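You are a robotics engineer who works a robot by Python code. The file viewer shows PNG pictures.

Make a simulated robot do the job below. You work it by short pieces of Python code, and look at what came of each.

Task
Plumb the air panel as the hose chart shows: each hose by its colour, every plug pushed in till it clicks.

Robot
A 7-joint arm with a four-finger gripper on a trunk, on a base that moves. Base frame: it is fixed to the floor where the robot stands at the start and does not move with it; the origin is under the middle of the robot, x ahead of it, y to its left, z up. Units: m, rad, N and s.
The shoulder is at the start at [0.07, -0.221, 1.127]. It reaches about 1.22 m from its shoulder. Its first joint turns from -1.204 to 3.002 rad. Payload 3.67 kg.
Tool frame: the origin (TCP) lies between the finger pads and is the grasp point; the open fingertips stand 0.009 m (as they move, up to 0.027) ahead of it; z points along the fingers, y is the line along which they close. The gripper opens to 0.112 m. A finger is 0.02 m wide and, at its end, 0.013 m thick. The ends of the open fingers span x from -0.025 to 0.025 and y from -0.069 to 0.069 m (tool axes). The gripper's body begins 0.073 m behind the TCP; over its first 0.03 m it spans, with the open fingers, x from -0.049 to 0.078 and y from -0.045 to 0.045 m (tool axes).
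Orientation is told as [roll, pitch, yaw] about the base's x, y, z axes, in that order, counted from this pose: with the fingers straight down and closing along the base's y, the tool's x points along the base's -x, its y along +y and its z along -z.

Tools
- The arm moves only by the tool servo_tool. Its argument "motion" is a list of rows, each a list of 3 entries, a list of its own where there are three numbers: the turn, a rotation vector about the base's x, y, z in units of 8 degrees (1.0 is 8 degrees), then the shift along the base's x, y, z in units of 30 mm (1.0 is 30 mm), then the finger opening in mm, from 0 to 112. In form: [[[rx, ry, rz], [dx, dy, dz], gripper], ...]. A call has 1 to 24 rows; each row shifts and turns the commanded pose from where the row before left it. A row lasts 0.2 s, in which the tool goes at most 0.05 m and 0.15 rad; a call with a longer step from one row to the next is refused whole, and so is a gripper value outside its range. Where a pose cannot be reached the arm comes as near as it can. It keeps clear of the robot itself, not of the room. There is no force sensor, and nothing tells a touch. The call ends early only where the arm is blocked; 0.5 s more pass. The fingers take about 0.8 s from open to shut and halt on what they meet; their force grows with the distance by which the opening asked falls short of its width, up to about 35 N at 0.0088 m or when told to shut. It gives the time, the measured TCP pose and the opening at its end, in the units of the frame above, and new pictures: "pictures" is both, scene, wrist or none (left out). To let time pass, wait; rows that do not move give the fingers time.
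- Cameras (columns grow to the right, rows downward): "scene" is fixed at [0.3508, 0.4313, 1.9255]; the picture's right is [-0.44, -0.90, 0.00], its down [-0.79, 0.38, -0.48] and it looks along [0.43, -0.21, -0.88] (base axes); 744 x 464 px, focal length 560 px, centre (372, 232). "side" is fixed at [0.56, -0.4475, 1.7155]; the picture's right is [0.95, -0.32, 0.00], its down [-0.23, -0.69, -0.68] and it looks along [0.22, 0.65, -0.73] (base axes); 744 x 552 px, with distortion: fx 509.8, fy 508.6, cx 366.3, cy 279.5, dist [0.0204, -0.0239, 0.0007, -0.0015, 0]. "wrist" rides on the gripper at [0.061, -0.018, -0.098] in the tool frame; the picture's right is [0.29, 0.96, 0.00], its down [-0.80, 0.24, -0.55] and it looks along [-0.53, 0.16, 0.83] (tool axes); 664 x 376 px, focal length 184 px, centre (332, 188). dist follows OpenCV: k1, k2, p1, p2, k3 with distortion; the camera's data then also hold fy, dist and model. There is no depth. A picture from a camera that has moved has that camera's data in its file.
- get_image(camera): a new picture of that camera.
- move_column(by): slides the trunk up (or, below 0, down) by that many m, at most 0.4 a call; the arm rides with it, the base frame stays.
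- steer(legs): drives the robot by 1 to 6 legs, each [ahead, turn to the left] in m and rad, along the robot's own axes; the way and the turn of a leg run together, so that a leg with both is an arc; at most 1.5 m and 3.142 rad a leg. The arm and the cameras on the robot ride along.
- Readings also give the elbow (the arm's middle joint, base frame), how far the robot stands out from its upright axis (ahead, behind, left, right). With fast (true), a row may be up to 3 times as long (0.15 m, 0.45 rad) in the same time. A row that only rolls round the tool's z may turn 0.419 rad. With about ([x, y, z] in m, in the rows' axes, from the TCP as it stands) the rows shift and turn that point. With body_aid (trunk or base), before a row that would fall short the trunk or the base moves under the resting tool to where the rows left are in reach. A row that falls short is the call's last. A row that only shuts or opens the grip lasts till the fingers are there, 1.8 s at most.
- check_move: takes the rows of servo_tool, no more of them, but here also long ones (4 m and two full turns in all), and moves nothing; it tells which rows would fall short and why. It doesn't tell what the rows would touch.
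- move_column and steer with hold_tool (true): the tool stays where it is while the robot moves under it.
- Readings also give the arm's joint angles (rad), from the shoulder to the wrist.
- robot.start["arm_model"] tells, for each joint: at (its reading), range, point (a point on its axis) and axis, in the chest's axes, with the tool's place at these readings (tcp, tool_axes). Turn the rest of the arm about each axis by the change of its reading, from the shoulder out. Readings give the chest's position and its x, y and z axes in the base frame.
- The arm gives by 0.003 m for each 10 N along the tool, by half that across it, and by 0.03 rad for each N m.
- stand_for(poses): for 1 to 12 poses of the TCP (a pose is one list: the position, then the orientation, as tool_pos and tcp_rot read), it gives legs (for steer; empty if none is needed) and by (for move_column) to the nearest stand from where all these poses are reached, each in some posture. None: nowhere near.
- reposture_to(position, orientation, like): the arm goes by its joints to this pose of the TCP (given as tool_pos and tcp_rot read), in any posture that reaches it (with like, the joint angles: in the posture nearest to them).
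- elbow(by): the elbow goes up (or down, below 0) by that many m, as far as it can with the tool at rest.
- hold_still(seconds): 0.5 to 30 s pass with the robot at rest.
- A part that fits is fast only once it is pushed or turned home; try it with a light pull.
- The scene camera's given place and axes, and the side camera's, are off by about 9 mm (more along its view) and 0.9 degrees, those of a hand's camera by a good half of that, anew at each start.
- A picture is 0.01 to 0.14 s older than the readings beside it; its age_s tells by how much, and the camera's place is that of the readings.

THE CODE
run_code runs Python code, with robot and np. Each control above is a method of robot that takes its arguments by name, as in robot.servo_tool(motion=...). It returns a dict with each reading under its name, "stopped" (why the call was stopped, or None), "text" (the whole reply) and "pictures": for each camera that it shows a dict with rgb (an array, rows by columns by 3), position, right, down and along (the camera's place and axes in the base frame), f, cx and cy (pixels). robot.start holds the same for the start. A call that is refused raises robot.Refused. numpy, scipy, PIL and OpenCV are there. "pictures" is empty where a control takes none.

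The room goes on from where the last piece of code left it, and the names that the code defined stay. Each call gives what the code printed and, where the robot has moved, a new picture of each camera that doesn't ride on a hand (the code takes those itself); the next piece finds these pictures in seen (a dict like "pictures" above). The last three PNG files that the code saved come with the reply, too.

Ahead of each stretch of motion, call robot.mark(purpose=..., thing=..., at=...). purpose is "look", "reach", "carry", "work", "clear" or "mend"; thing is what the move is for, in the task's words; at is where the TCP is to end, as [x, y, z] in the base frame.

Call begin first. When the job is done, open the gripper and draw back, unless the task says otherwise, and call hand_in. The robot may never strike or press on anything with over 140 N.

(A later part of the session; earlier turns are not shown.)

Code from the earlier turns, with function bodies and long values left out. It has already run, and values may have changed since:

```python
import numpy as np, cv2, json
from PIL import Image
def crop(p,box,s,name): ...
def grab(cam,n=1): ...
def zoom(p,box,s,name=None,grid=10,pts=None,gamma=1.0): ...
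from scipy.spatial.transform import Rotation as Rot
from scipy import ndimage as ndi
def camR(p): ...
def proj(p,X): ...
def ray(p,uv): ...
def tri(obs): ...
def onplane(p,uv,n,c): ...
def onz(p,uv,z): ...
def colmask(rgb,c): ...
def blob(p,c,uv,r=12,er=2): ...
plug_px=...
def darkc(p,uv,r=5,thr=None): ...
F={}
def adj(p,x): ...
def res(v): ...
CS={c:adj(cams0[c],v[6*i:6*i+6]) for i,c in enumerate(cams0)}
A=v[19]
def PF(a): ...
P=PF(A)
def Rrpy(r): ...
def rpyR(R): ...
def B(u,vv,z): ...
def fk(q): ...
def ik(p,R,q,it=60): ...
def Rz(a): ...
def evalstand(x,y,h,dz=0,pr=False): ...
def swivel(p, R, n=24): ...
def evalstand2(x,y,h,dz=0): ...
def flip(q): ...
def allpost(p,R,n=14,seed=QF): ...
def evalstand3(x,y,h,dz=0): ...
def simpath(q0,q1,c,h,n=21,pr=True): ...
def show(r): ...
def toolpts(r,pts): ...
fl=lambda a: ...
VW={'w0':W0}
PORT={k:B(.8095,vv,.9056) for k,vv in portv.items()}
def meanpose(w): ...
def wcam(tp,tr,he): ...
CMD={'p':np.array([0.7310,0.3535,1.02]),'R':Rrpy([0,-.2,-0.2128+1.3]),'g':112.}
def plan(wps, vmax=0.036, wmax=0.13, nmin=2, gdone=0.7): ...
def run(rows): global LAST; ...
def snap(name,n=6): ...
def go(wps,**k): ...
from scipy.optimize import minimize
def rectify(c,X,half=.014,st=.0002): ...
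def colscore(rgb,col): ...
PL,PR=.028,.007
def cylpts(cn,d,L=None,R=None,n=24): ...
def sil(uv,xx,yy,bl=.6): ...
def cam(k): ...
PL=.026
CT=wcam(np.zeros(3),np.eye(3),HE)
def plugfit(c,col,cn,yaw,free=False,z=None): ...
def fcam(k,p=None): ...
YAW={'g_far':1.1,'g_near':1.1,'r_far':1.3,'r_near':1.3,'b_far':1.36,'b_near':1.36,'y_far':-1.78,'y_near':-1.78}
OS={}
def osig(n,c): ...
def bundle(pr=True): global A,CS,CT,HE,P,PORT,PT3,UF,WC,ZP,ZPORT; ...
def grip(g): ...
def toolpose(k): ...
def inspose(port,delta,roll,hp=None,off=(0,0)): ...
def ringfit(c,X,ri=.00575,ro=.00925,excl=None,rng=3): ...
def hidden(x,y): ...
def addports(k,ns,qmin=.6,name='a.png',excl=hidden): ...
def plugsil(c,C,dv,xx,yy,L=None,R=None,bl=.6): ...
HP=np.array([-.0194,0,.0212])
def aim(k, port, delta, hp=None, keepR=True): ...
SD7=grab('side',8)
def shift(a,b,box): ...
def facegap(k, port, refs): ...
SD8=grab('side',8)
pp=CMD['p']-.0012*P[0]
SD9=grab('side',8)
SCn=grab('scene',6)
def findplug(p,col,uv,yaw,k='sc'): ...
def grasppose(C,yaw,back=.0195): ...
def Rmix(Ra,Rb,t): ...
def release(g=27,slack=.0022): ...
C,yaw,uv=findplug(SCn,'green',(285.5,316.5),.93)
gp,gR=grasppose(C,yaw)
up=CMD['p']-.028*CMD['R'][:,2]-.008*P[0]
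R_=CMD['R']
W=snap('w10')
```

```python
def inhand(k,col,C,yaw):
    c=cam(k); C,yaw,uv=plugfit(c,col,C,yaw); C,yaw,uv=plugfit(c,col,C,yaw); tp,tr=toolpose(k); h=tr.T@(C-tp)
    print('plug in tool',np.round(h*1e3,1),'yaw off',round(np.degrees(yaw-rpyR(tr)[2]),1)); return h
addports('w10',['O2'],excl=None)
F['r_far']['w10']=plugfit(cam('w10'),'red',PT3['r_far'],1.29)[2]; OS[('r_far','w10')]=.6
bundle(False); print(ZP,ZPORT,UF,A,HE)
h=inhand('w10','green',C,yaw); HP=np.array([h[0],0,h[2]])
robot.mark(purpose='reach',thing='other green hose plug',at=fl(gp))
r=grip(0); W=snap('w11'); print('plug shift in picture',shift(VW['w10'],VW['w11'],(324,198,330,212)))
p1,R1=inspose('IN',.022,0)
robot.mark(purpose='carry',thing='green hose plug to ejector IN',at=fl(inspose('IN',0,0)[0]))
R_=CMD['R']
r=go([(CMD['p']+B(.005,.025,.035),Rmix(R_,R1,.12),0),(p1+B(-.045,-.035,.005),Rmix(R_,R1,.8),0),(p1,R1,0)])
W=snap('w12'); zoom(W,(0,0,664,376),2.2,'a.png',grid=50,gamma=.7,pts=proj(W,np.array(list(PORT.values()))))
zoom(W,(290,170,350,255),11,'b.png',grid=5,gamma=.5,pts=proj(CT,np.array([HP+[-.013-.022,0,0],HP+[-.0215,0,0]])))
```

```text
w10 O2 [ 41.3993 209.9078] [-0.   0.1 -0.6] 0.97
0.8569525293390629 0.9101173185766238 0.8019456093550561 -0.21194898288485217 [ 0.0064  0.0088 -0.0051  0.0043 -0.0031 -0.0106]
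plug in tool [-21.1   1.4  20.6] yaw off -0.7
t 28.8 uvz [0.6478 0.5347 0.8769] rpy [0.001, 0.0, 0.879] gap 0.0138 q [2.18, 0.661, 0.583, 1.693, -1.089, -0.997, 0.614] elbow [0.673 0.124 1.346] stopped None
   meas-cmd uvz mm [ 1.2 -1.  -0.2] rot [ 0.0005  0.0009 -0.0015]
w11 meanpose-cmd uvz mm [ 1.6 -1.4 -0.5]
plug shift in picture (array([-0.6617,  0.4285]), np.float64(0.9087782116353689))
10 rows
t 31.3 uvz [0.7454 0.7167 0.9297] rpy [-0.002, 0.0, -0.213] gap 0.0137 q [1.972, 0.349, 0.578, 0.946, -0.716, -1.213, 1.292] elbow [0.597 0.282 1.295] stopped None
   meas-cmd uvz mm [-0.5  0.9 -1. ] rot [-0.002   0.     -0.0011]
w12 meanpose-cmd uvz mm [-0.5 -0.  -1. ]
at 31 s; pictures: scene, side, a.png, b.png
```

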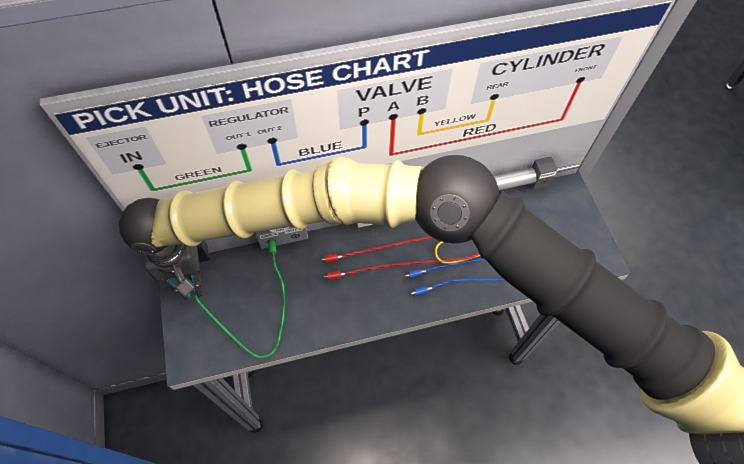

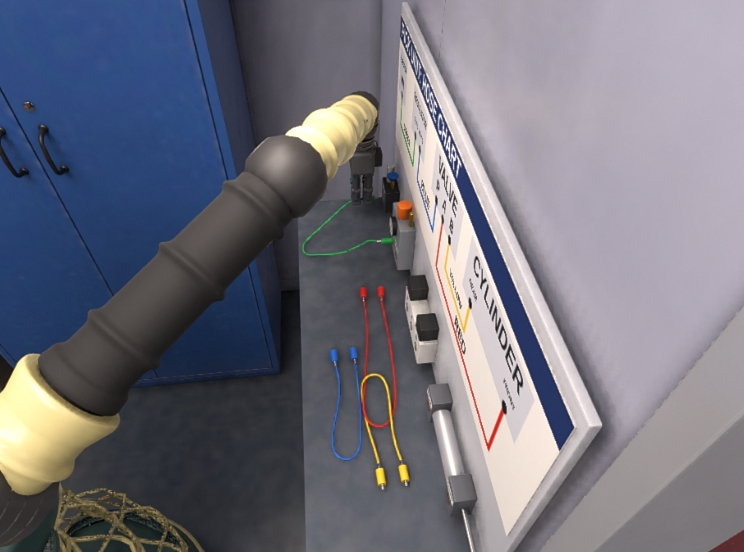

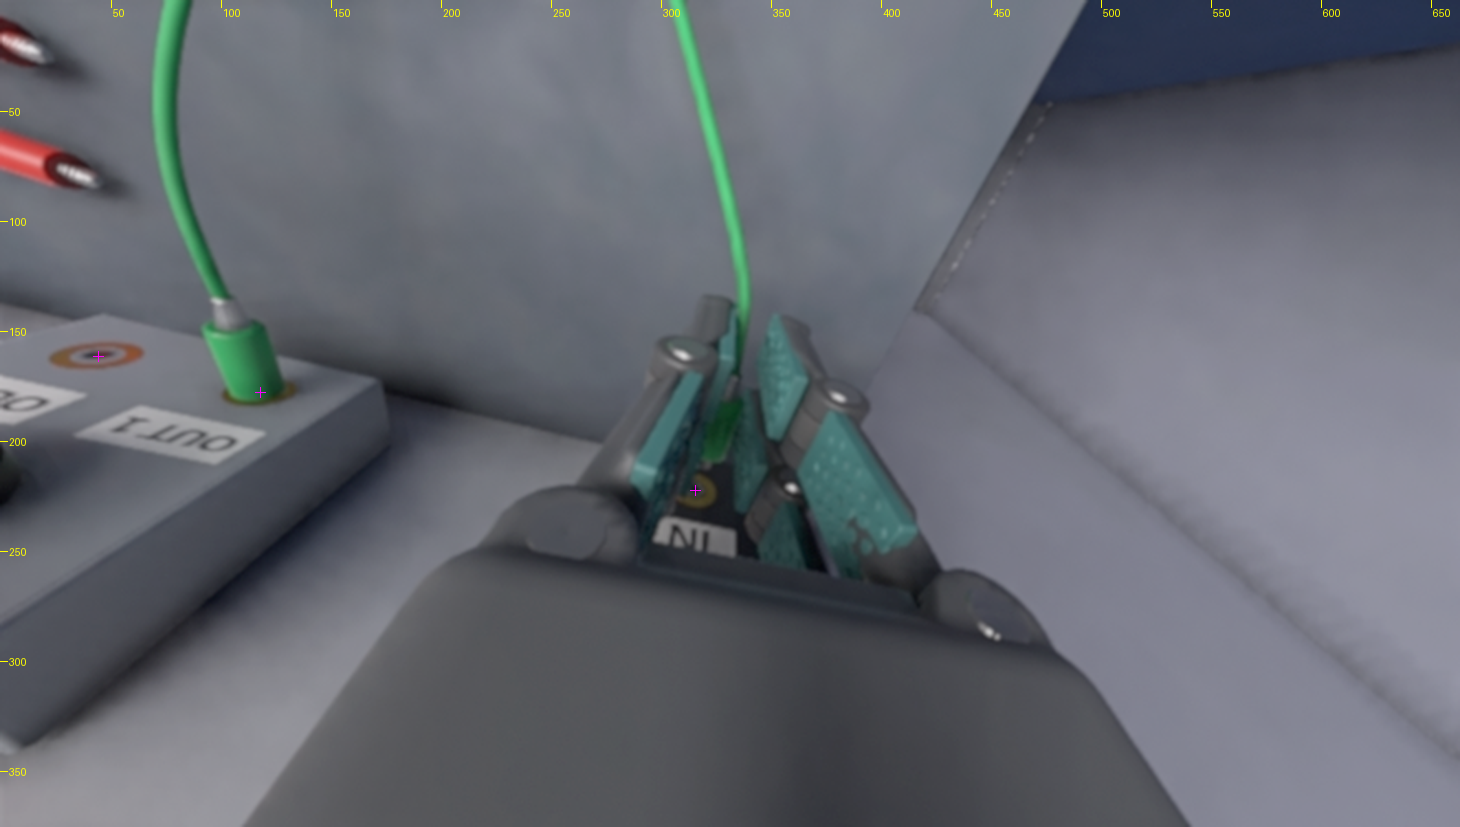

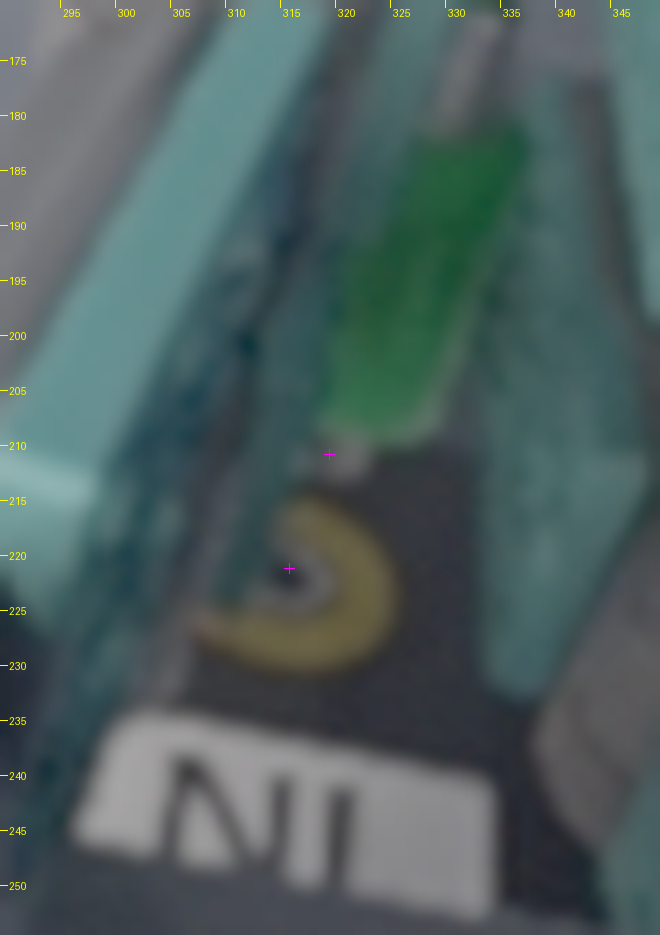

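```python
RAD={}
def bestring(k,n,excl=hidden):
    out=[]
    for ri,ro in ((.00575,.00925),(.0047,.0095),(.0047,.0105),(.0047,.011),(.005,.0115),(.004,.0105),(.0055,.011)):
        uv,Xn,q,im=ringfit(cam(k),PORT[n],ri,ro,excl=excl,rng=1.5); out.append((q,ri,ro,uv,np.round(P@(Xn-PORT[n])*1e3,1),im))
    out.sort(key=lambda o:-o[0])
    for o in out[:4]: print(*o[:5])
    RAD[n]=out[0][1:3]; return out[0]
_src=ringfit
def ringfit(c,X,ri=.00575,ro=.00925,excl=None,rng=3):
    im,a,b=rectify(c,X,half=.016); ok=np.ones(a.shape,bool)
    if excl is not None:
        uv=proj(c,X-a.reshape(-1,1)*P[1]-b.reshape(-1,1)*P[2]); ok=~excl(uv[:,0],uv[:,1]).reshape(a.shape)
    f=(im[...,0]-im[...,2])/(im.sum(2)/3+30)
    def cost(x):
        rr=np.hypot(a-x[0]*1e-3,b-x[1]*1e-3); t=1/(1+np.exp(-(rr-ri)/.0006))/(1+np.exp((rr-ro)/.0006)); w=ok/(1+np.exp((rr-.013)/.0003))
        tm=t-(w*t).sum()/w.sum(); fm=f-(w*f).sum()/w.sum()
        return -(w*tm*fm).sum()/np.sqrt((w*tm*tm).sum()*(w*fm*fm).sum())
    g=np.arange(-rng,rng+.1,1.5); best=min([(cost([i,j]),i,j) for i in g for j in g])
    s=minimize(cost,best[1:],method='Nelder-Mead',options={'xatol':.01,'fatol':1e-6,'initial_simplex':np.array(best[1:])+np.array([[0,0],[.6,0],[0,.6]])})
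    Xn=X-s.x[0]*1e-3*P[1]-s.x[1]*1e-3*P[2]
    rr=np.hypot(a-s.x[0]*1e-3,b-s.x[1]*1e-3); im=im*(.55+.45*ok[...,None]); im[(abs(rr-ro)<.00008)|(abs(rr-ri)<.00008)|(rr<.0003)]=[255,0,255]
    return proj(c,Xn)[0],Xn,-s.fun,im
def addports(k,ns,qmin=.6,name='a.png',excl=hidden,sig=None):
    ims=[]
    for n in ns:
        uv,Xn,q,im=ringfit(cam(k),PORT[n],*RAD.get(n,(.00575,.00925)),excl=excl); print(k,n,uv,np.round(P@(Xn-PORT[n])*1e3,1),round(q,2)); ims.append(im)
        if q>qmin:
            F['p'+n][k]=uv
            if sig: OS[('p'+n,k)]=sig
    if name: Image.fromarray(np.clip(np.hstack(ims)*1.5,0,255).astype(np.uint8)).resize((161*2*len(ns),161*2)).save(name)
o=bestring('w12','IN')
addports('w12',['IN','O2'],sig=.35)
bundle()
p3,need=aim('w12','IN',0); print(P@need)
SDn=grab('side',8); tp,tr=toolpose('w12')
zoom(SDn,(345,170,400,220),16,'c.png',grid=5,gamma=.6,pts=proj(CS['sd'],np.array([PORT['IN'],tp+tr@(HP+[-.0215,0,0])])))
```

```text
0.9659324178468816 0.0047 0.011 [314.7239 221.7489] [ 0.  -1.  -0.5]
0.9627948533290954 0.0047 0.0105 [315.0362 221.8986] [-0.  -0.7 -0.4]
0.9616426545780121 0.0055 0.011 [314.3335 221.5632] [ 0.  -1.4 -0.6]
0.9562762144658108 0.005 0.0115 [314.2739 221.5225] [-0.  -1.4 -0.7]
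w12 IN [314.7239 221.7489] [ 0.  -1.  -0.5] 0.97
w12 O2 [ 44.4319 161.0409] [-0.  -0.4 -0.5] 0.87
cost 24.7 194 he [ 0.0066  0.0089 -0.0053  0.0043 -0.003  -0.0106] +- [0.0019 0.0021 0.0021 0.0005 0.0004 0.0008]
zp,a,panel,face,zport,padz,pady [ 0.8569 -0.2117  0.8358  0.802   0.9101  0.0091  0.0568] +- [0.0009 0.0025 0.0015 0.0013 0.0007 0.0011 0.0004]
port-plug z 0.0531 +- 0.0006
pIN [0.802  0.7149 0.9101] +- [0.7 0.6 0.8] {}
pO1 [0.802  0.5506 0.9101] +- [0.4 0.5 0.7] {}
pO2 [0.8021 0.5008 0.91  ] +- [0.4 0.5 0.7] {}
pP [0.802  0.3463 0.9101] +- [0.6 0.8 0.8] {}
pA [0.802  0.2963 0.9101] +- [0.7 0.8 0.8] {}
pB [0.802  0.2464 0.9101] +- [0.8 0.8 0.8] {}
pREAR [0.802  0.1164 0.9101] +- [1.1 1.4 0.8] {}
pFRONT [ 0.8021 -0.0438  0.9101] +- [1.5 1.4 0.8] {}
[ 0.0223 -0.0009  0.0007]
at 31 s; pictures: a.png, c.png
```

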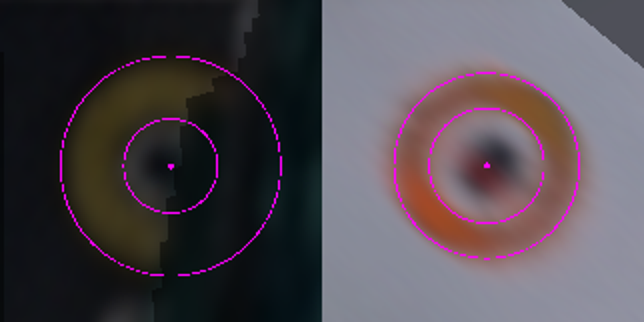

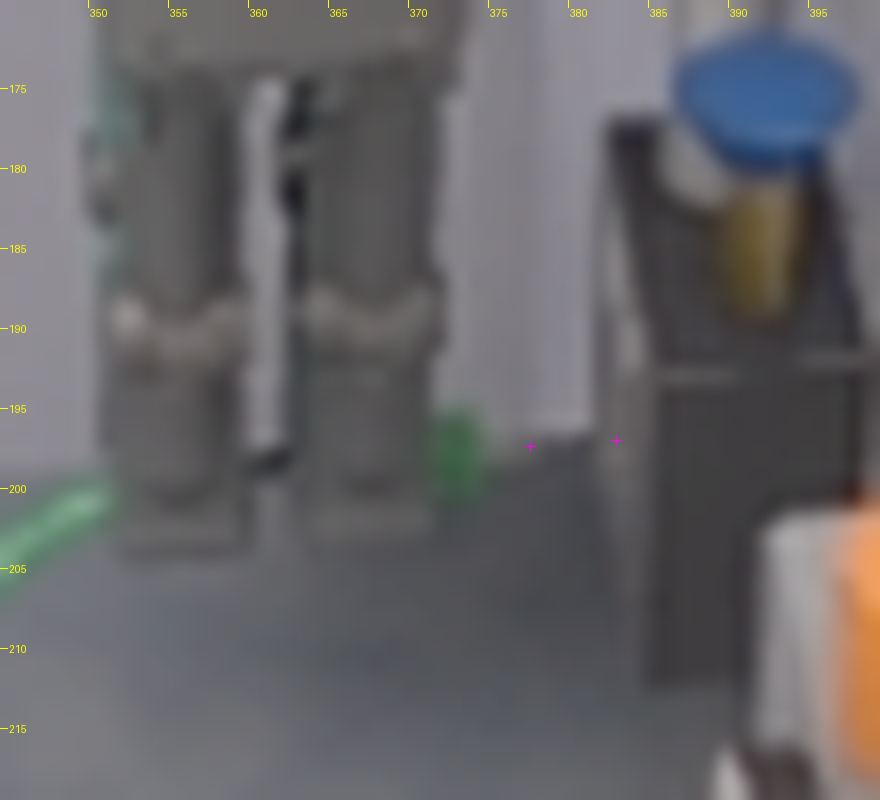

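```python
F['pIN']['w12']=np.array([315.2,221.95]); bundle(False)
def push(k,port,thing,over=.003):
    pa,need=aim(k,port,.0115); pb,_=aim(k,port,-over); print('need',np.round(P@need*1e3,1))
    robot.mark(purpose='work',thing=thing,at=fl(pb))
    R=CMD['R']; d1=pa-CMD['p']; d2=pb-pa
    rows=[[[0,0,0],fl(d1*f/.03),0.] for f in(.55,.45)]+[[[0,0,0],fl(d2*f/.03),0.] for f in(.3,.28,.24,.18)]
    return run(rows)
def facegap(k,port,refs):
    for n in refs:
        uv,Xn,q,im=ringfit(cam(k),PORT[n],*RAD.get(n,(.00575,.00925)),excl=hidden)
        if q>.6: F['p'+n][k]=uv; OS[('p'+n,k)]=.3
    if refs: bundle(False)
    tp,tr=toolpose(k); e=P@(PORT[port]-(tp+tr@(HP+[-PL/2,0,0]))); print(k,'port - plug front (mm)',np.round(e*1e3,2),'pose-cmd',np.round(P@(tp-VW[k]['cmd']['p'])*1e3,2)); return e
SDa=SDn
r=push('w12','IN','green hose plug into ejector IN')
W=snap('w13'); facegap('w13','IN',['O2'])
zoom(W,(290,170,350,255),11,'b.png',grid=5,gamma=.5,pts=proj(CT,np.array([HP+[-.013,0,0]])))
SDb=grab('side',8); zoom(SDb,(345,170,400,220),16,'c.png',grid=5,gamma=.6)
print(shift(SDa,SDb,(353,184,369,204)),proj(CS['sd'],PORT['IN']+.001*P[0])-proj(CS['sd'],PORT['IN']))
```

```text
need [10.8 -0.4  0.8]
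t 32.8 uvz [0.7685 0.7167 0.9299] rpy [-0.003, 0.009, -0.207] gap 0.0137 q [1.944, 0.353, 0.579, 0.874, -0.7, -1.244, 1.237] elbow [0.596 0.286 1.284] stopped None
   meas-cmd uvz mm [-2.9  1.4 -1.7] rot [-0.003  0.009  0.005]
w13 meanpose-cmd uvz mm [-2.4  0.5 -1.6]
w13 port - plug front (mm) [-0.01  0.26  0.68] pose-cmd [-2.92 -0.13 -1.  ]
(array([ 8.9851, -0.414 ]), np.float64(0.7971527466452102)) [[ 0.3867 -0.0249]]
at 33 s; pictures: scene, side, b.png, c.png
```

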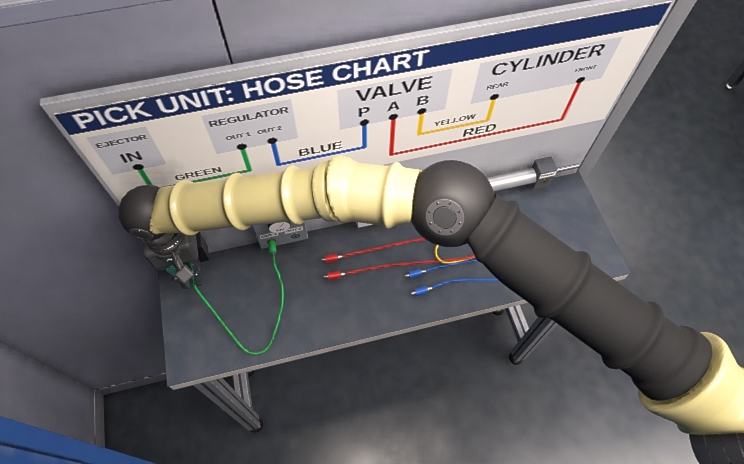

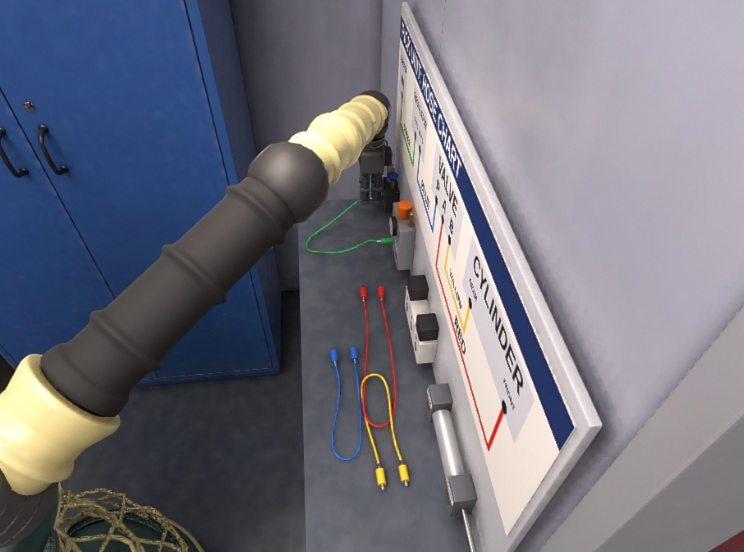

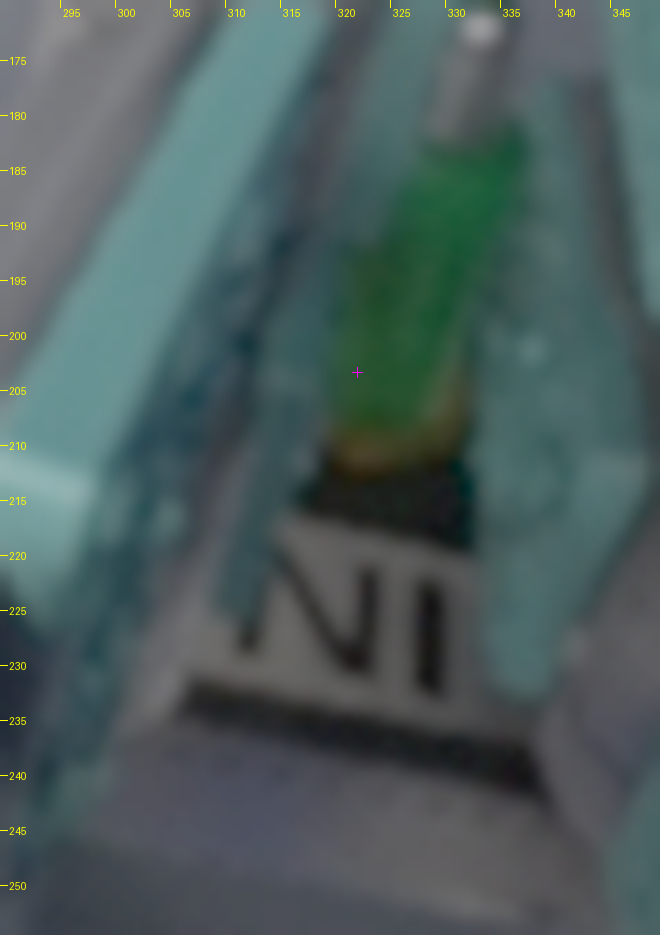

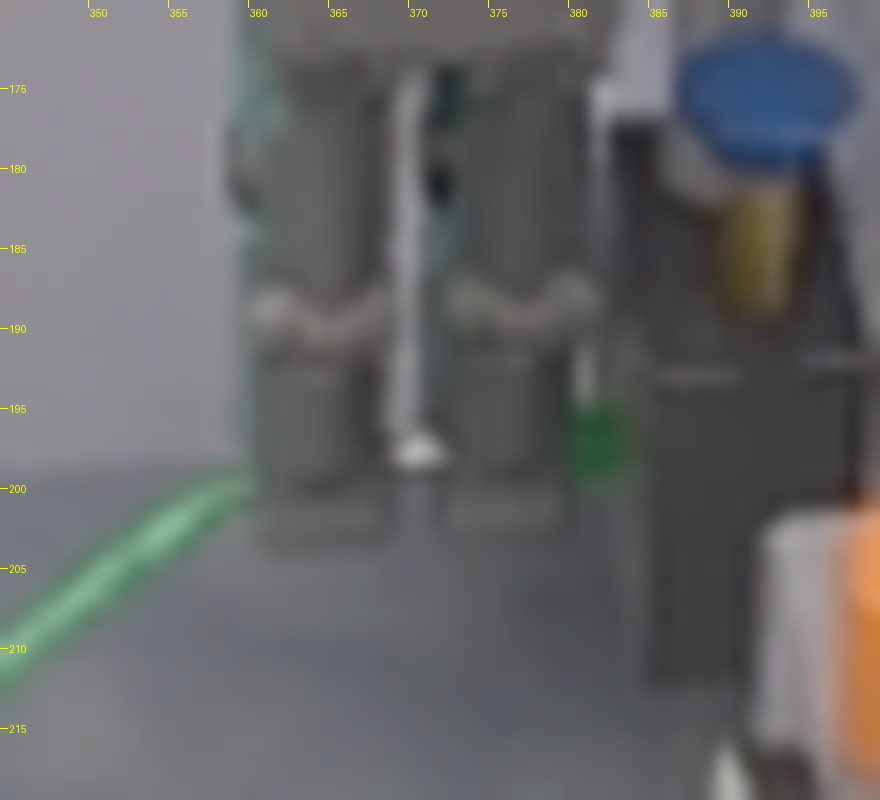

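```python
def pull(thing,by=.0053):
    pp=CMD['p']-by*P[0]; robot.mark(purpose='work',thing='light pull on '+thing,at=fl(pp))
    return run([[[0,0,0],fl(-by*f*P[0]/.03),0.] for f in(.6,.4)])
r=pull('green hose plug in IN')
W=snap('w14'); facegap('w14','IN',['O2'])
print('label',shift(VW['w13'],VW['w14'],(317,215,332,238)),'plug',shift(VW['w13'],VW['w14'],(324,174,340,190)))
SCn=grab('scene',6); SDn=grab('side',6)
for n in('r_far','r_near','b_far','b_near','y_far','y_near'): 
    C,y,uv=findplug(SDn,plug_px[n][0],F[n]['sd'],YAW[n],'sd'); print('   ',n,uv-F[n]['sd'])
zoom(SCn,(150,200,450,390),4.5,'c.png',gamma=.7)
zoom(SDn,(290,180,410,280),8,'b.png',gamma=.7)
```

```text
t 33.2 uvz [0.7682 0.7167 0.9297] rpy [0.002, 0.004, -0.206] gap 0.0137 q [1.95, 0.353, 0.576, 0.885, -0.703, -1.236, 1.241] elbow [0.601 0.284 1.285] stopped None
   meas-cmd uvz mm [ 2.2  1.3 -1.9] rot [0.002  0.004  0.0059]
w14 meanpose-cmd uvz mm [ 2.1  0.  -1.2]
w14 port - plug front (mm) [0.21 0.18 0.55] pose-cmd [ 2.07 -0.14 -0.95]
label (array([0.0847, 0.0387]), np.float64(0.9986050109166242)) plug (array([-0.0047, -0.0044]), np.float64(0.9975296681501489))
red at [0.7612 0.4368 0.8572] yaw 73.4
    r_far [-0.0115 -0.1394]
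red at [0.7214 0.4393 0.8572] yaw 73.9
    r_near [-0.0097 -0.0334]
blue at [0.6845 0.2763 0.8572] yaw 80.4
    b_far [0.0113 0.1065]
blue at [0.6446 0.2749 0.8572] yaw 80.7
    b_near [0.0035 0.0853]
yellow at [0.7473 0.0228 0.8572] yaw -98.6
    y_far [ 0.0342 -0.0631]
yellow at [0.7076 0.0212 0.8572] yaw -99.9
    y_near [-0.0074 -0.0641]
at 33 s; pictures: scene, side, c.png, b.png
```

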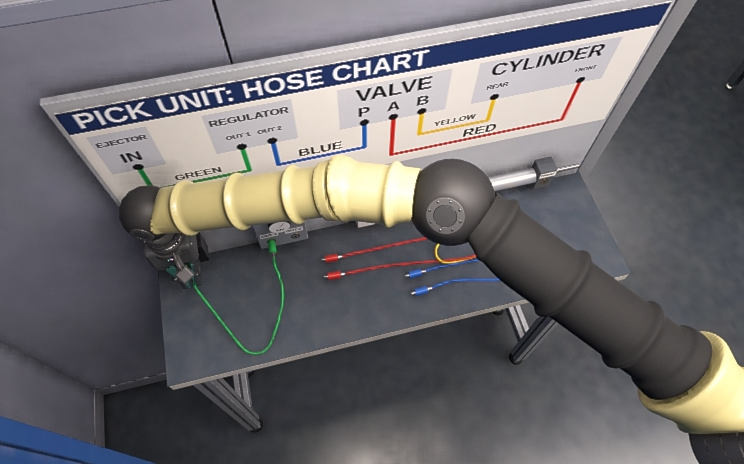

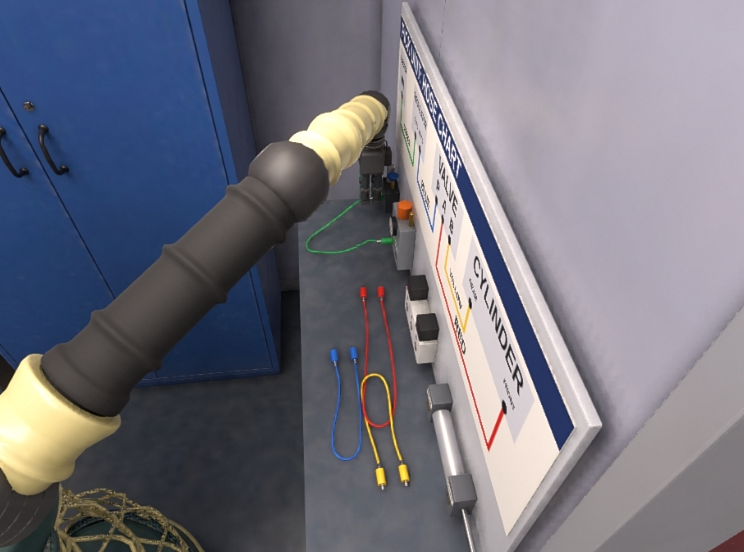

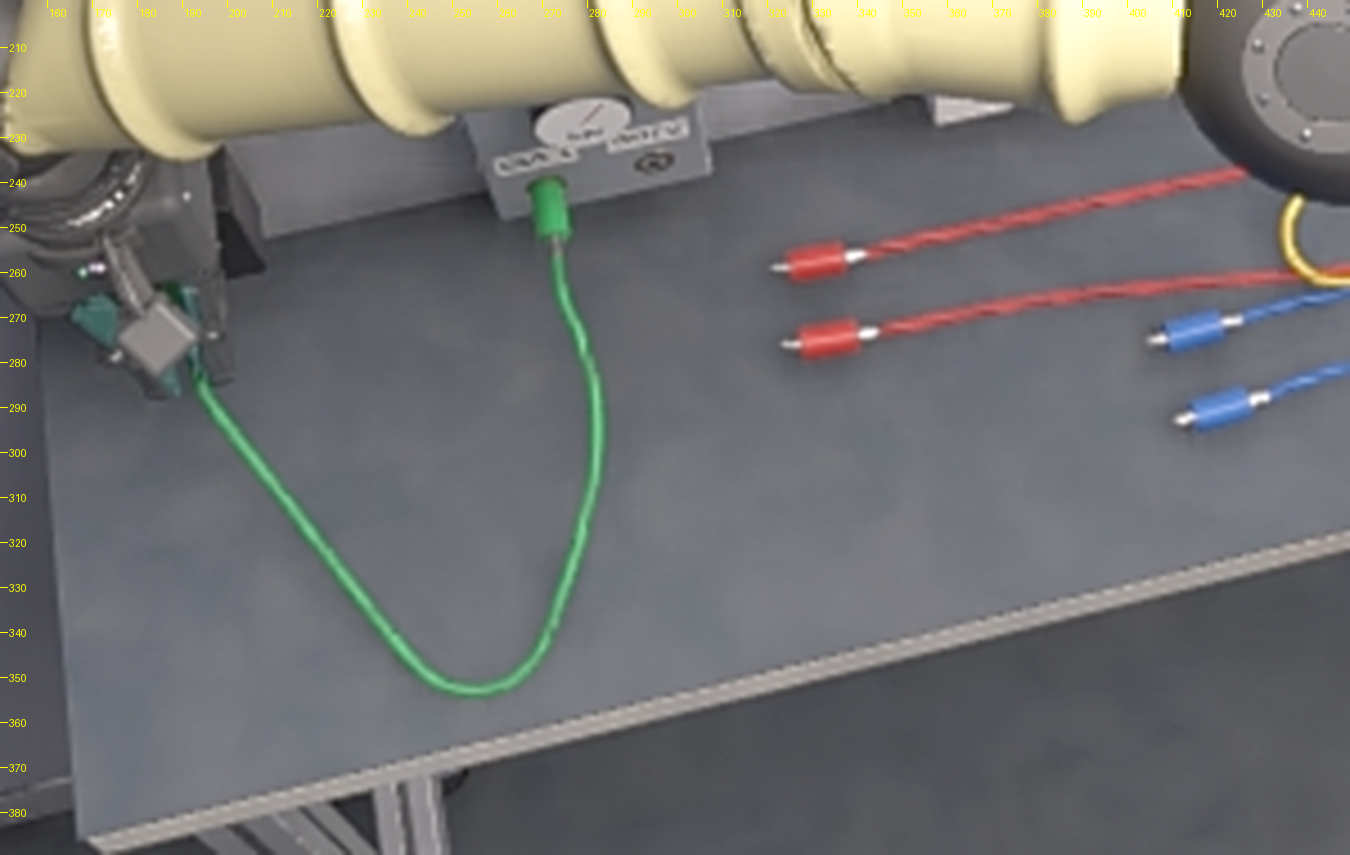

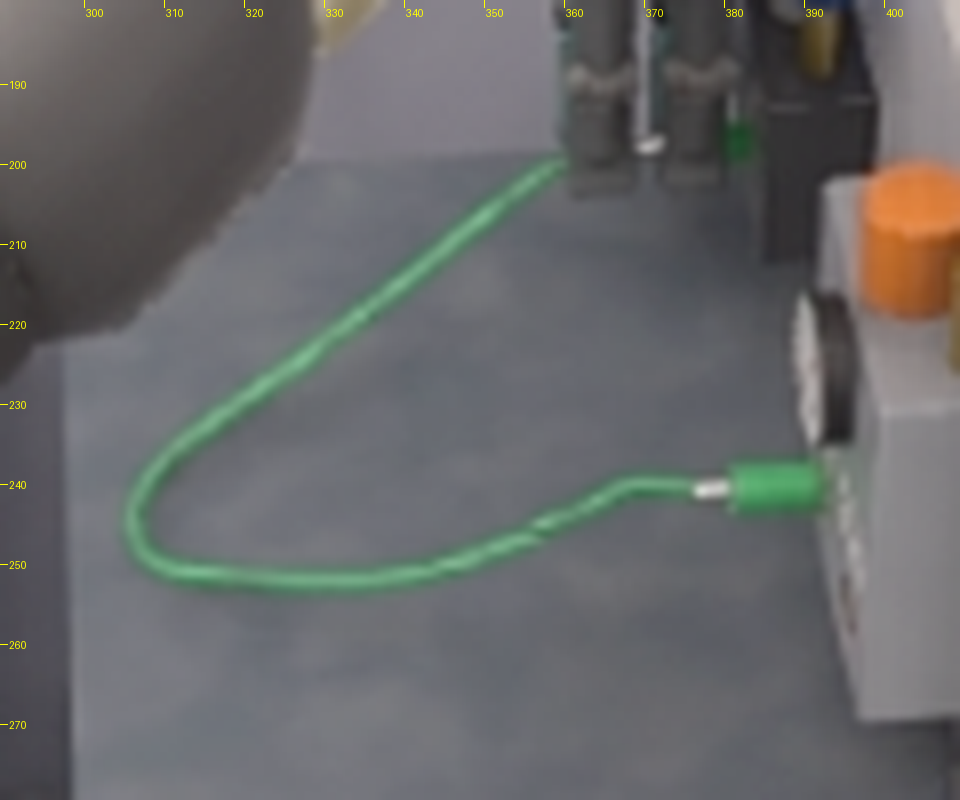

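```python
C=PT3['b_far'].copy(); yaw=np.radians(80.0)
gp,gR=grasppose(C,yaw); gp[2]=0.8772
up=CMD['p']-.030*CMD['R'][:,2]-.010*P[0]
robot.mark(purpose='clear',thing='green hose plug in IN',at=fl(up))
release()
robot.mark(purpose='reach',thing='blue hose plug',at=fl(gp))
R_=CMD['R']
r=go([(up,R_,30),(B(.715,.60,.985),Rmix(R_,gR,.3),32),(B(.69,.34,.955),Rmix(R_,gR,.9),32),(gp+[0,0,.028],gR,32),(gp,gR,32)],vmax=.044)
W=snap('w15'); zoom(W,(0,0,664,376),2.2,'a.png',grid=50,gamma=.8,pts=proj(W,np.array(list(PORT.values())+[C])))
```

```text
t 33.9 uvz [0.7692 0.7159 0.9309] rpy [0.002, 0.004, -0.215] gap 0.0262 q [1.95, 0.353, 0.576, 0.881, -0.702, -1.237, 1.244] elbow [0.601 0.284 1.285] stopped None
   meas-cmd uvz mm [ 1.   0.6 -0.7] rot [ 0.002   0.004  -0.0031]
18 rows
t 37.9 uvz [0.6846 0.2587 0.8792] rpy [-0.005, -0.003, 1.399] gap 0.032 q [2.649, 1.281, 0.278, 2.131, -1.475, -1.241, 0.103] elbow [ 0.713 -0.198  1.254] stopped None
   meas-cmd uvz mm [-0.4  1.8  2. ] rot [ 0.0032 -0.0049  0.0027]
w15 meanpose-cmd uvz mm [-0.6  1.   2.3]
at 38 s; pictures: scene, side, a.png
```

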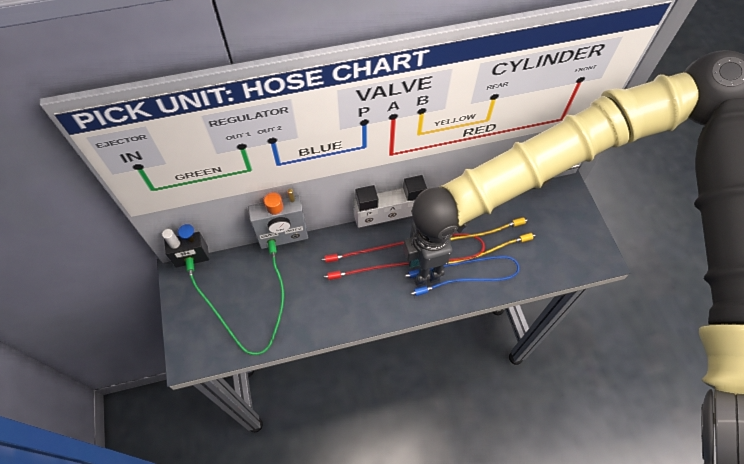

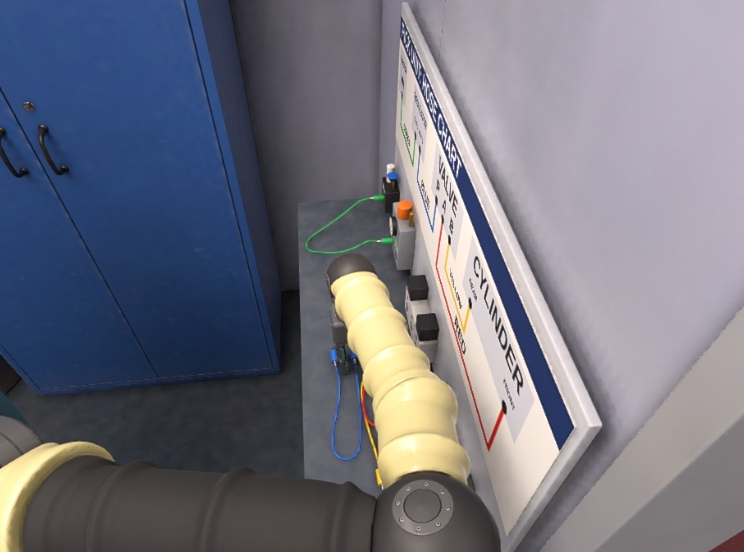

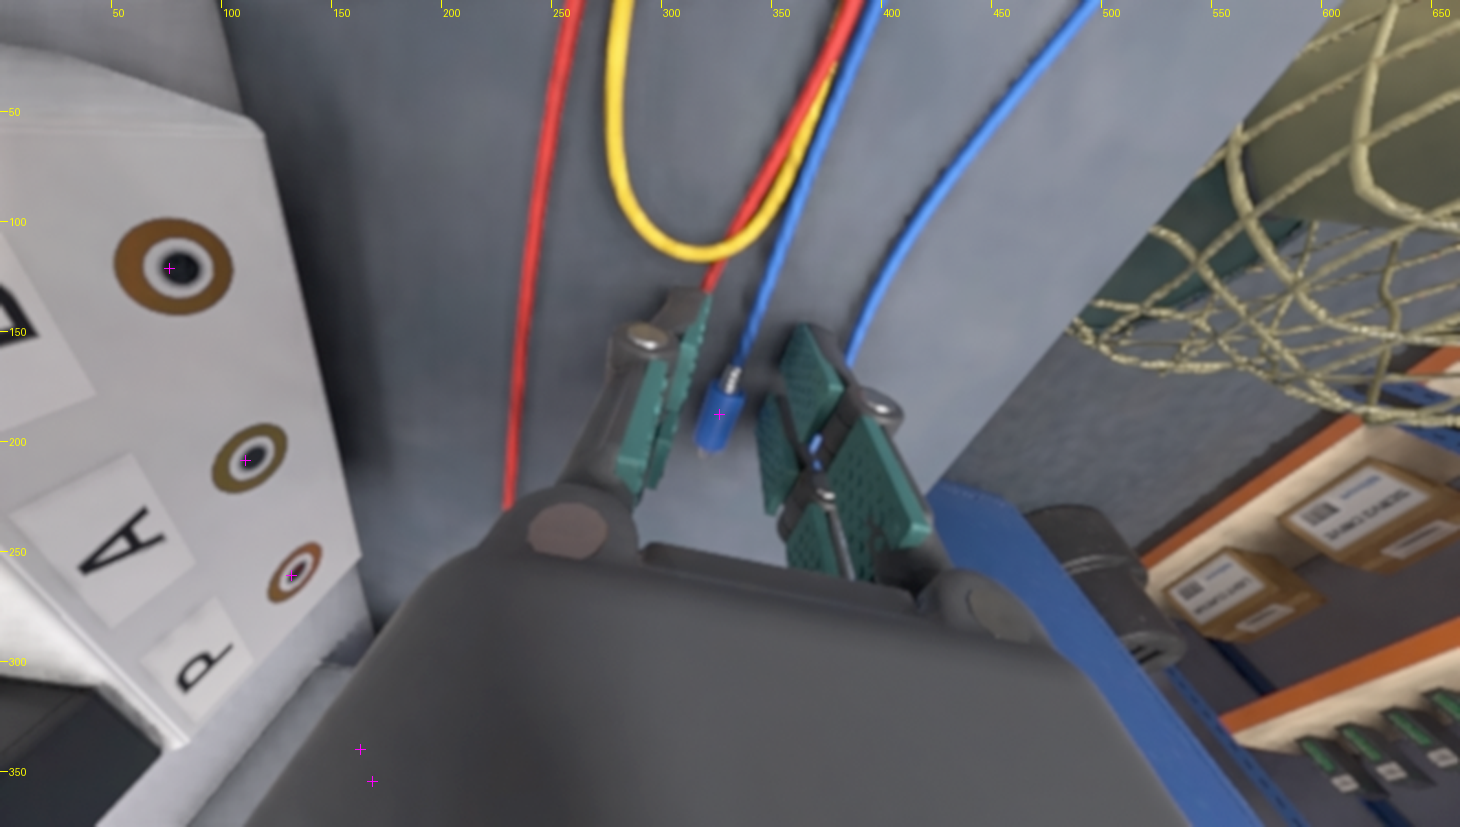

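```python
o=bestring('w15','B',excl=None); RAD['A']=RAD['P']=RAD['B']
addports('w15',['B','A','P'],excl=None)
bundle()
h=inhand('w15','blue',C,yaw); tp,tr=toolpose('w15'); print(P@tp)
for uv in((322,131),(330,113),(345,82)): print('red in tool',tr.T@(onz(cam('w15'),uv,ZP-.0045)-tp))
zoom(W,(280,100,400,230),8,'b.png',gamma=.8)
```

```text
0.9609152705923959 0.00575 0.00925 [ 81.457  121.5858] [ 0.   0.4 -1.7]
0.8859166897465125 0.0047 0.0095 [ 81.3492 121.5441] [-0.   0.4 -1.6]
0.803689242687061 0.0047 0.0105 [ 81.5403 121.6206] [-0.   0.4 -1.7]
0.7600824101146633 0.004 0.0105 [ 81.4562 121.5913] [-0.   0.4 -1.7]
w15 B [ 81.457  121.5858] [ 0.   0.4 -1.7] 0.96
w15 A [114.4684 207.7796] [ 0.   0.6 -1.7] 0.95
w15 P [134.4564 259.484 ] [ 0.   0.7 -1.8] 0.88
cost 28.8 204 he [ 0.0064  0.0087 -0.0048  0.0044 -0.0031 -0.0113] +- [0.0017 0.0018 0.0018 0.0004 0.0004 0.0007]
zp,a,panel,face,zport,padz,pady [ 0.857  -0.2126  0.8357  0.8019  0.9103  0.0084  0.0568] +- [0.0009 0.0019 0.0013 0.001  0.0007 0.001  0.0004]
port-plug z 0.0532 +- 0.0006
pIN [0.8019 0.7164 0.9103] +- [0.6 0.6 0.7] {}
pO1 [0.8019 0.5516 0.9103] +- [0.4 0.4 0.7] {}
pO2 [0.802  0.5017 0.9102] +- [0.3 0.4 0.7] {}
pP [0.8019 0.3469 0.9102] +- [0.5 0.6 0.7] {}
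pA [0.8019 0.2969 0.9103] +- [0.5 0.6 0.7] {}
pB [0.8019 0.247  0.9103] +- [0.6 0.6 0.7] {}
pREAR [0.8019 0.1169 0.9103] +- [0.8 1.3 0.7] {}
pFRONT [ 0.8019 -0.0434  0.9103] +- [1.1 1.3 0.7] {}
plug in tool [-20.    0.   23.5] yaw off -0.7
[0.6844 0.2586 0.8805]
red in tool [ 0.0257 -0.0168  0.028 ]
red in tool [ 0.0396 -0.0147  0.028 ]
red in tool [ 0.0606 -0.0109  0.0279]
at 38 s; pictures: a.png, b.png
```

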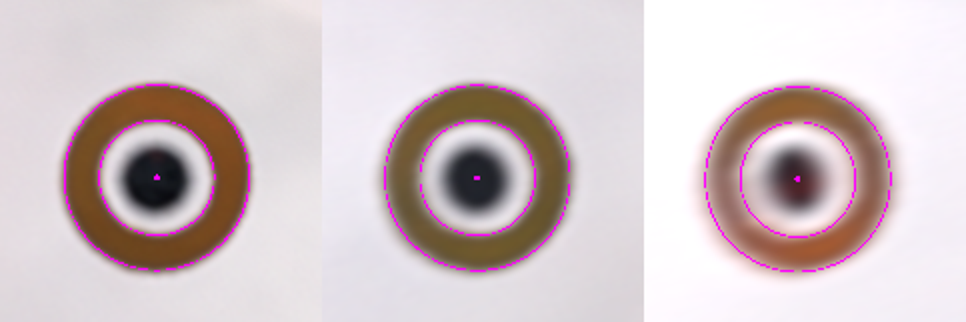

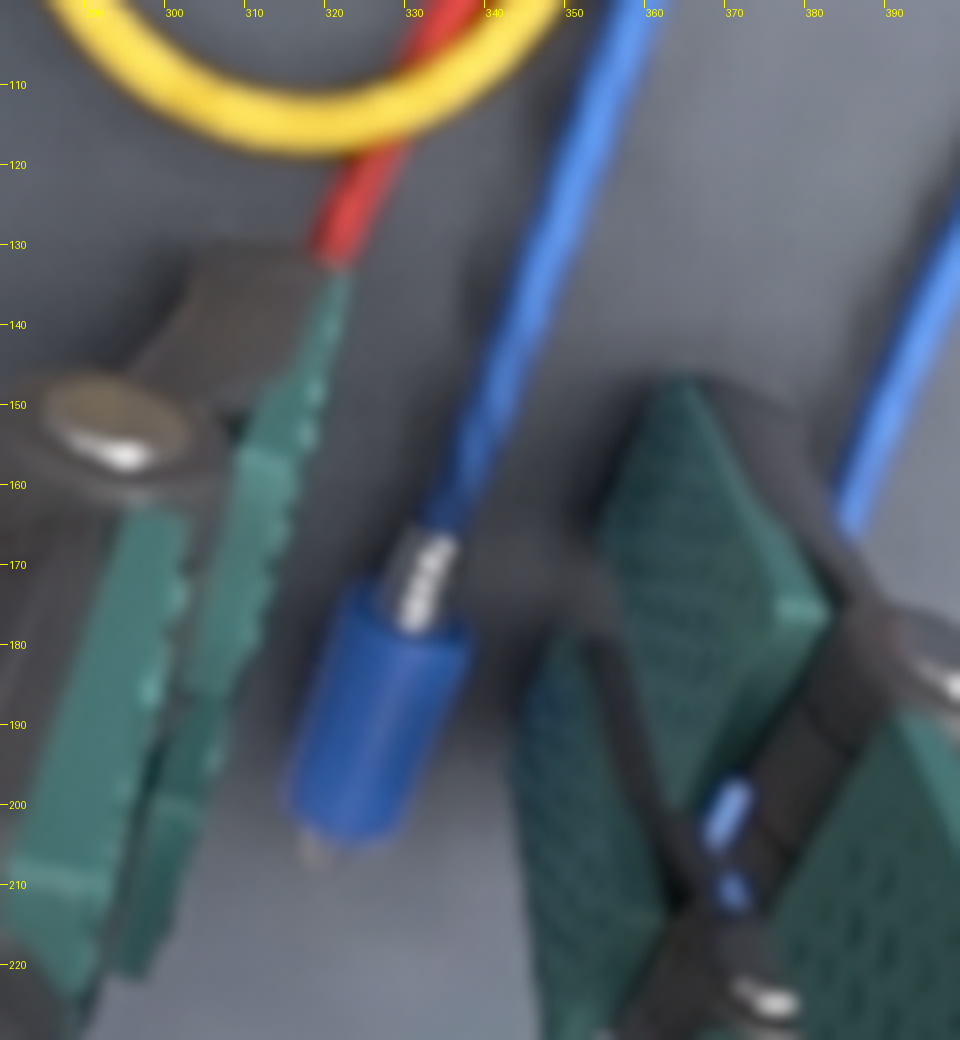

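```python
r=grip(0); W=snap('w16'); addports('w16',['B','A','P'],excl=None,name=None); bundle(False)
tp,tr=toolpose('w16'); print(P@tp,tr.T@(PT3['b_far']-tp),P@Rot.from_matrix(tr@CMD['R'].T).as_rotvec())
zoom(W,(280,100,400,230),8,'b.png',gamma=.7)
```

```text
t 38.5 uvz [0.6854 0.2605 0.8797] rpy [-0.004, 0.003, 1.399] gap 0.0139 q [2.648, 1.274, 0.278, 2.128, -1.47, -1.243, 0.101] elbow [ 0.713 -0.196  1.255] stopped None
   meas-cmd uvz mm [0.5 2.9 2.5] rot [-0.0028 -0.0041  0.0027]
w16 meanpose-cmd uvz mm [1.2 1.4 2.5]
w16 B [ 82.9417 123.2861] [-0.   0.4  0.2] 0.96
w16 A [115.2213 209.6816] [0.  0.1 0.2] 0.95
w16 P [134.6583 261.8408] [ 0.  -0.1  0.2] 0.87
[0.6859 0.2585 0.8798] [-0.0187  0.0011  0.0226] [-0.0043 -0.0037  0.003 ]
at 39 s; pictures: scene, side, b.png
```

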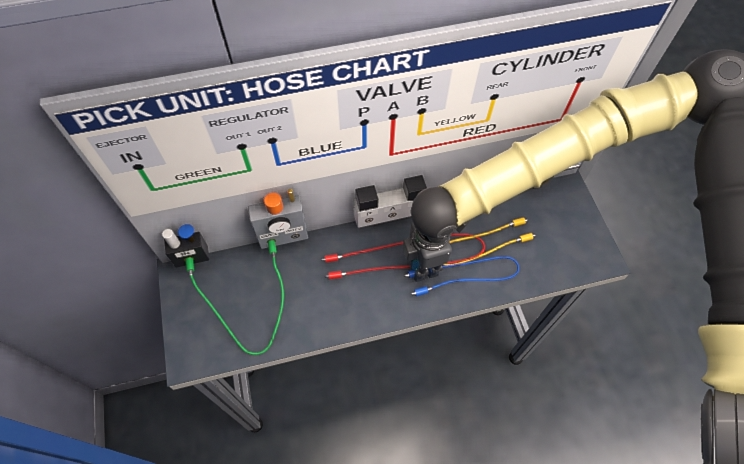

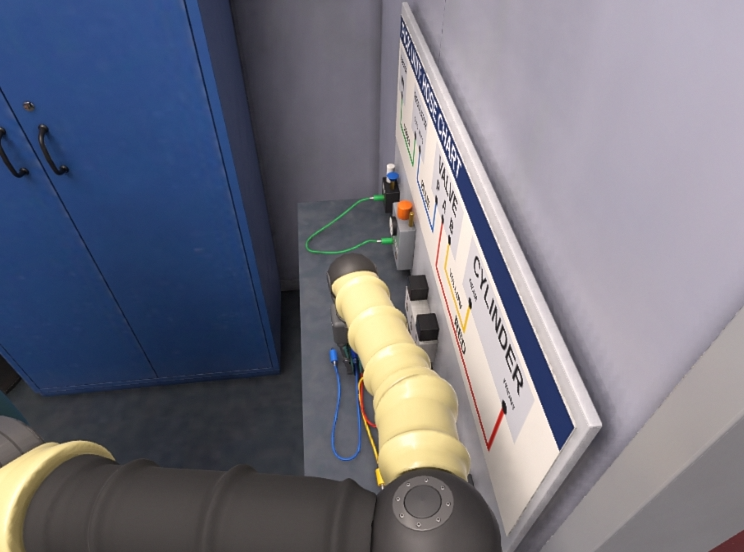

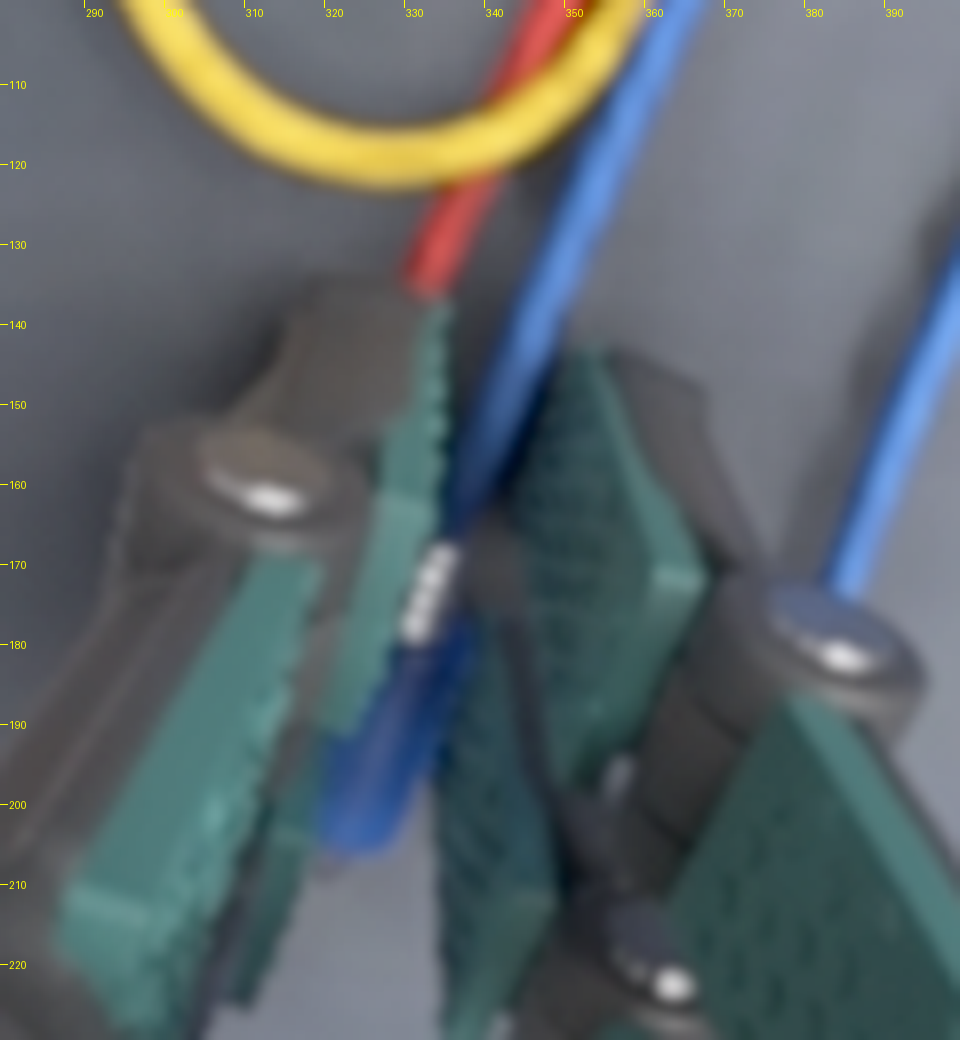

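```python
def frontx(k,col,zc):
    # place of the plug's front top edge in the hand, from the wrist picture
    f=colscore(VW[k]['rgb'],col); xs=np.arange(-.026,-.042,-.0001)
    val=np.mean([ndi.map_coordinates(f,proj(CT,np.c_[xs,xs*0+y,xs*0+zc-np.sqrt(PR**2-y*y)])[:,::-1].T,order=3) for y in(-.001,0,.001)],0)
    hi=val[:25].mean(); lo=val[-25:].mean(); i=np.argmax(val<(hi+lo)/2); return xs[i]+PL/2
for k,col,zc in(('w4','green',.0205),('w5','green',.0205),('w11','green',.0203),('w12','green',.0203),('w16','blue',.0228)): print(k,frontx(k,col,zc))
for k in('w8','w14'):
    tp,tr=toolpose(k); print(k,tr.T@(PORT['O1' if k=='w8' else 'IN']-tp)+[.013,0,0])
HP=np.array([frontx('w16','blue',.0228),0,.0228])
p1,R1=inspose('P',.022,0)
robot.mark(purpose='carry',thing='blue hose plug to valve P',at=fl(inspose('P',0,0)[0]))
R_=CMD['R']
r=go([(CMD['p']+B(.002,.008,.028),Rmix(R_,R1,.05),0),(p1+B(-.028,-.022,.003),Rmix(R_,R1,.7),0),(p1,R1,0)])
W=snap('w17'); zoom(W,(0,0,664,376),2.2,'a.png',grid=50,gamma=.7,pts=proj(W,np.array(list(PORT.values()))))
zoom(W,(290,170,350,255),11,'b.png',grid=5,gamma=.6,pts=proj(CT,np.array([HP+[-.013-.022,0,0],HP+[-.0215,0,0]])))
addports('w17',['P','A','B','O2'],name='c.png',sig=.35)
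```

```text
w4 -0.019199999999999967
w5 -0.019299999999999963
w11 -0.021599999999999953
w12 -0.02199999999999995
w16 -0.020799999999999957
w8 [-0.02    0.0004  0.0204]
w14 [-0.0214  0.0002  0.0202]
14 rows
t 41.8 uvz [0.7469 0.3476 0.9335] rpy [0.001, -0.006, -0.213] gap 0.0139 q [2.545, 0.995, 0.323, 1.874, -1.192, -1.122, 1.539] elbow [ 0.695 -0.091  1.35 ] stopped None
   meas-cmd uvz mm [0.7 0.7 0.4] rot [ 0.001  -0.006  -0.0006]
w17 meanpose-cmd uvz mm [1.1 0.8 0.7]
w17 P [315.0104 217.982 ] [ 0.  -0.5  1.4] 0.92
w17 A [262.8134 206.107 ] [-0.   0.1  1.3] 0.86
w17 B [204.7171 192.8144] [ 0.  -0.1  1.2] 0.86
w17 O2 [452.8234 249.4937] [-0.  -0.4  1.6] 0.82
at 42 s; pictures: scene, side, a.png, b.png, c.png
```

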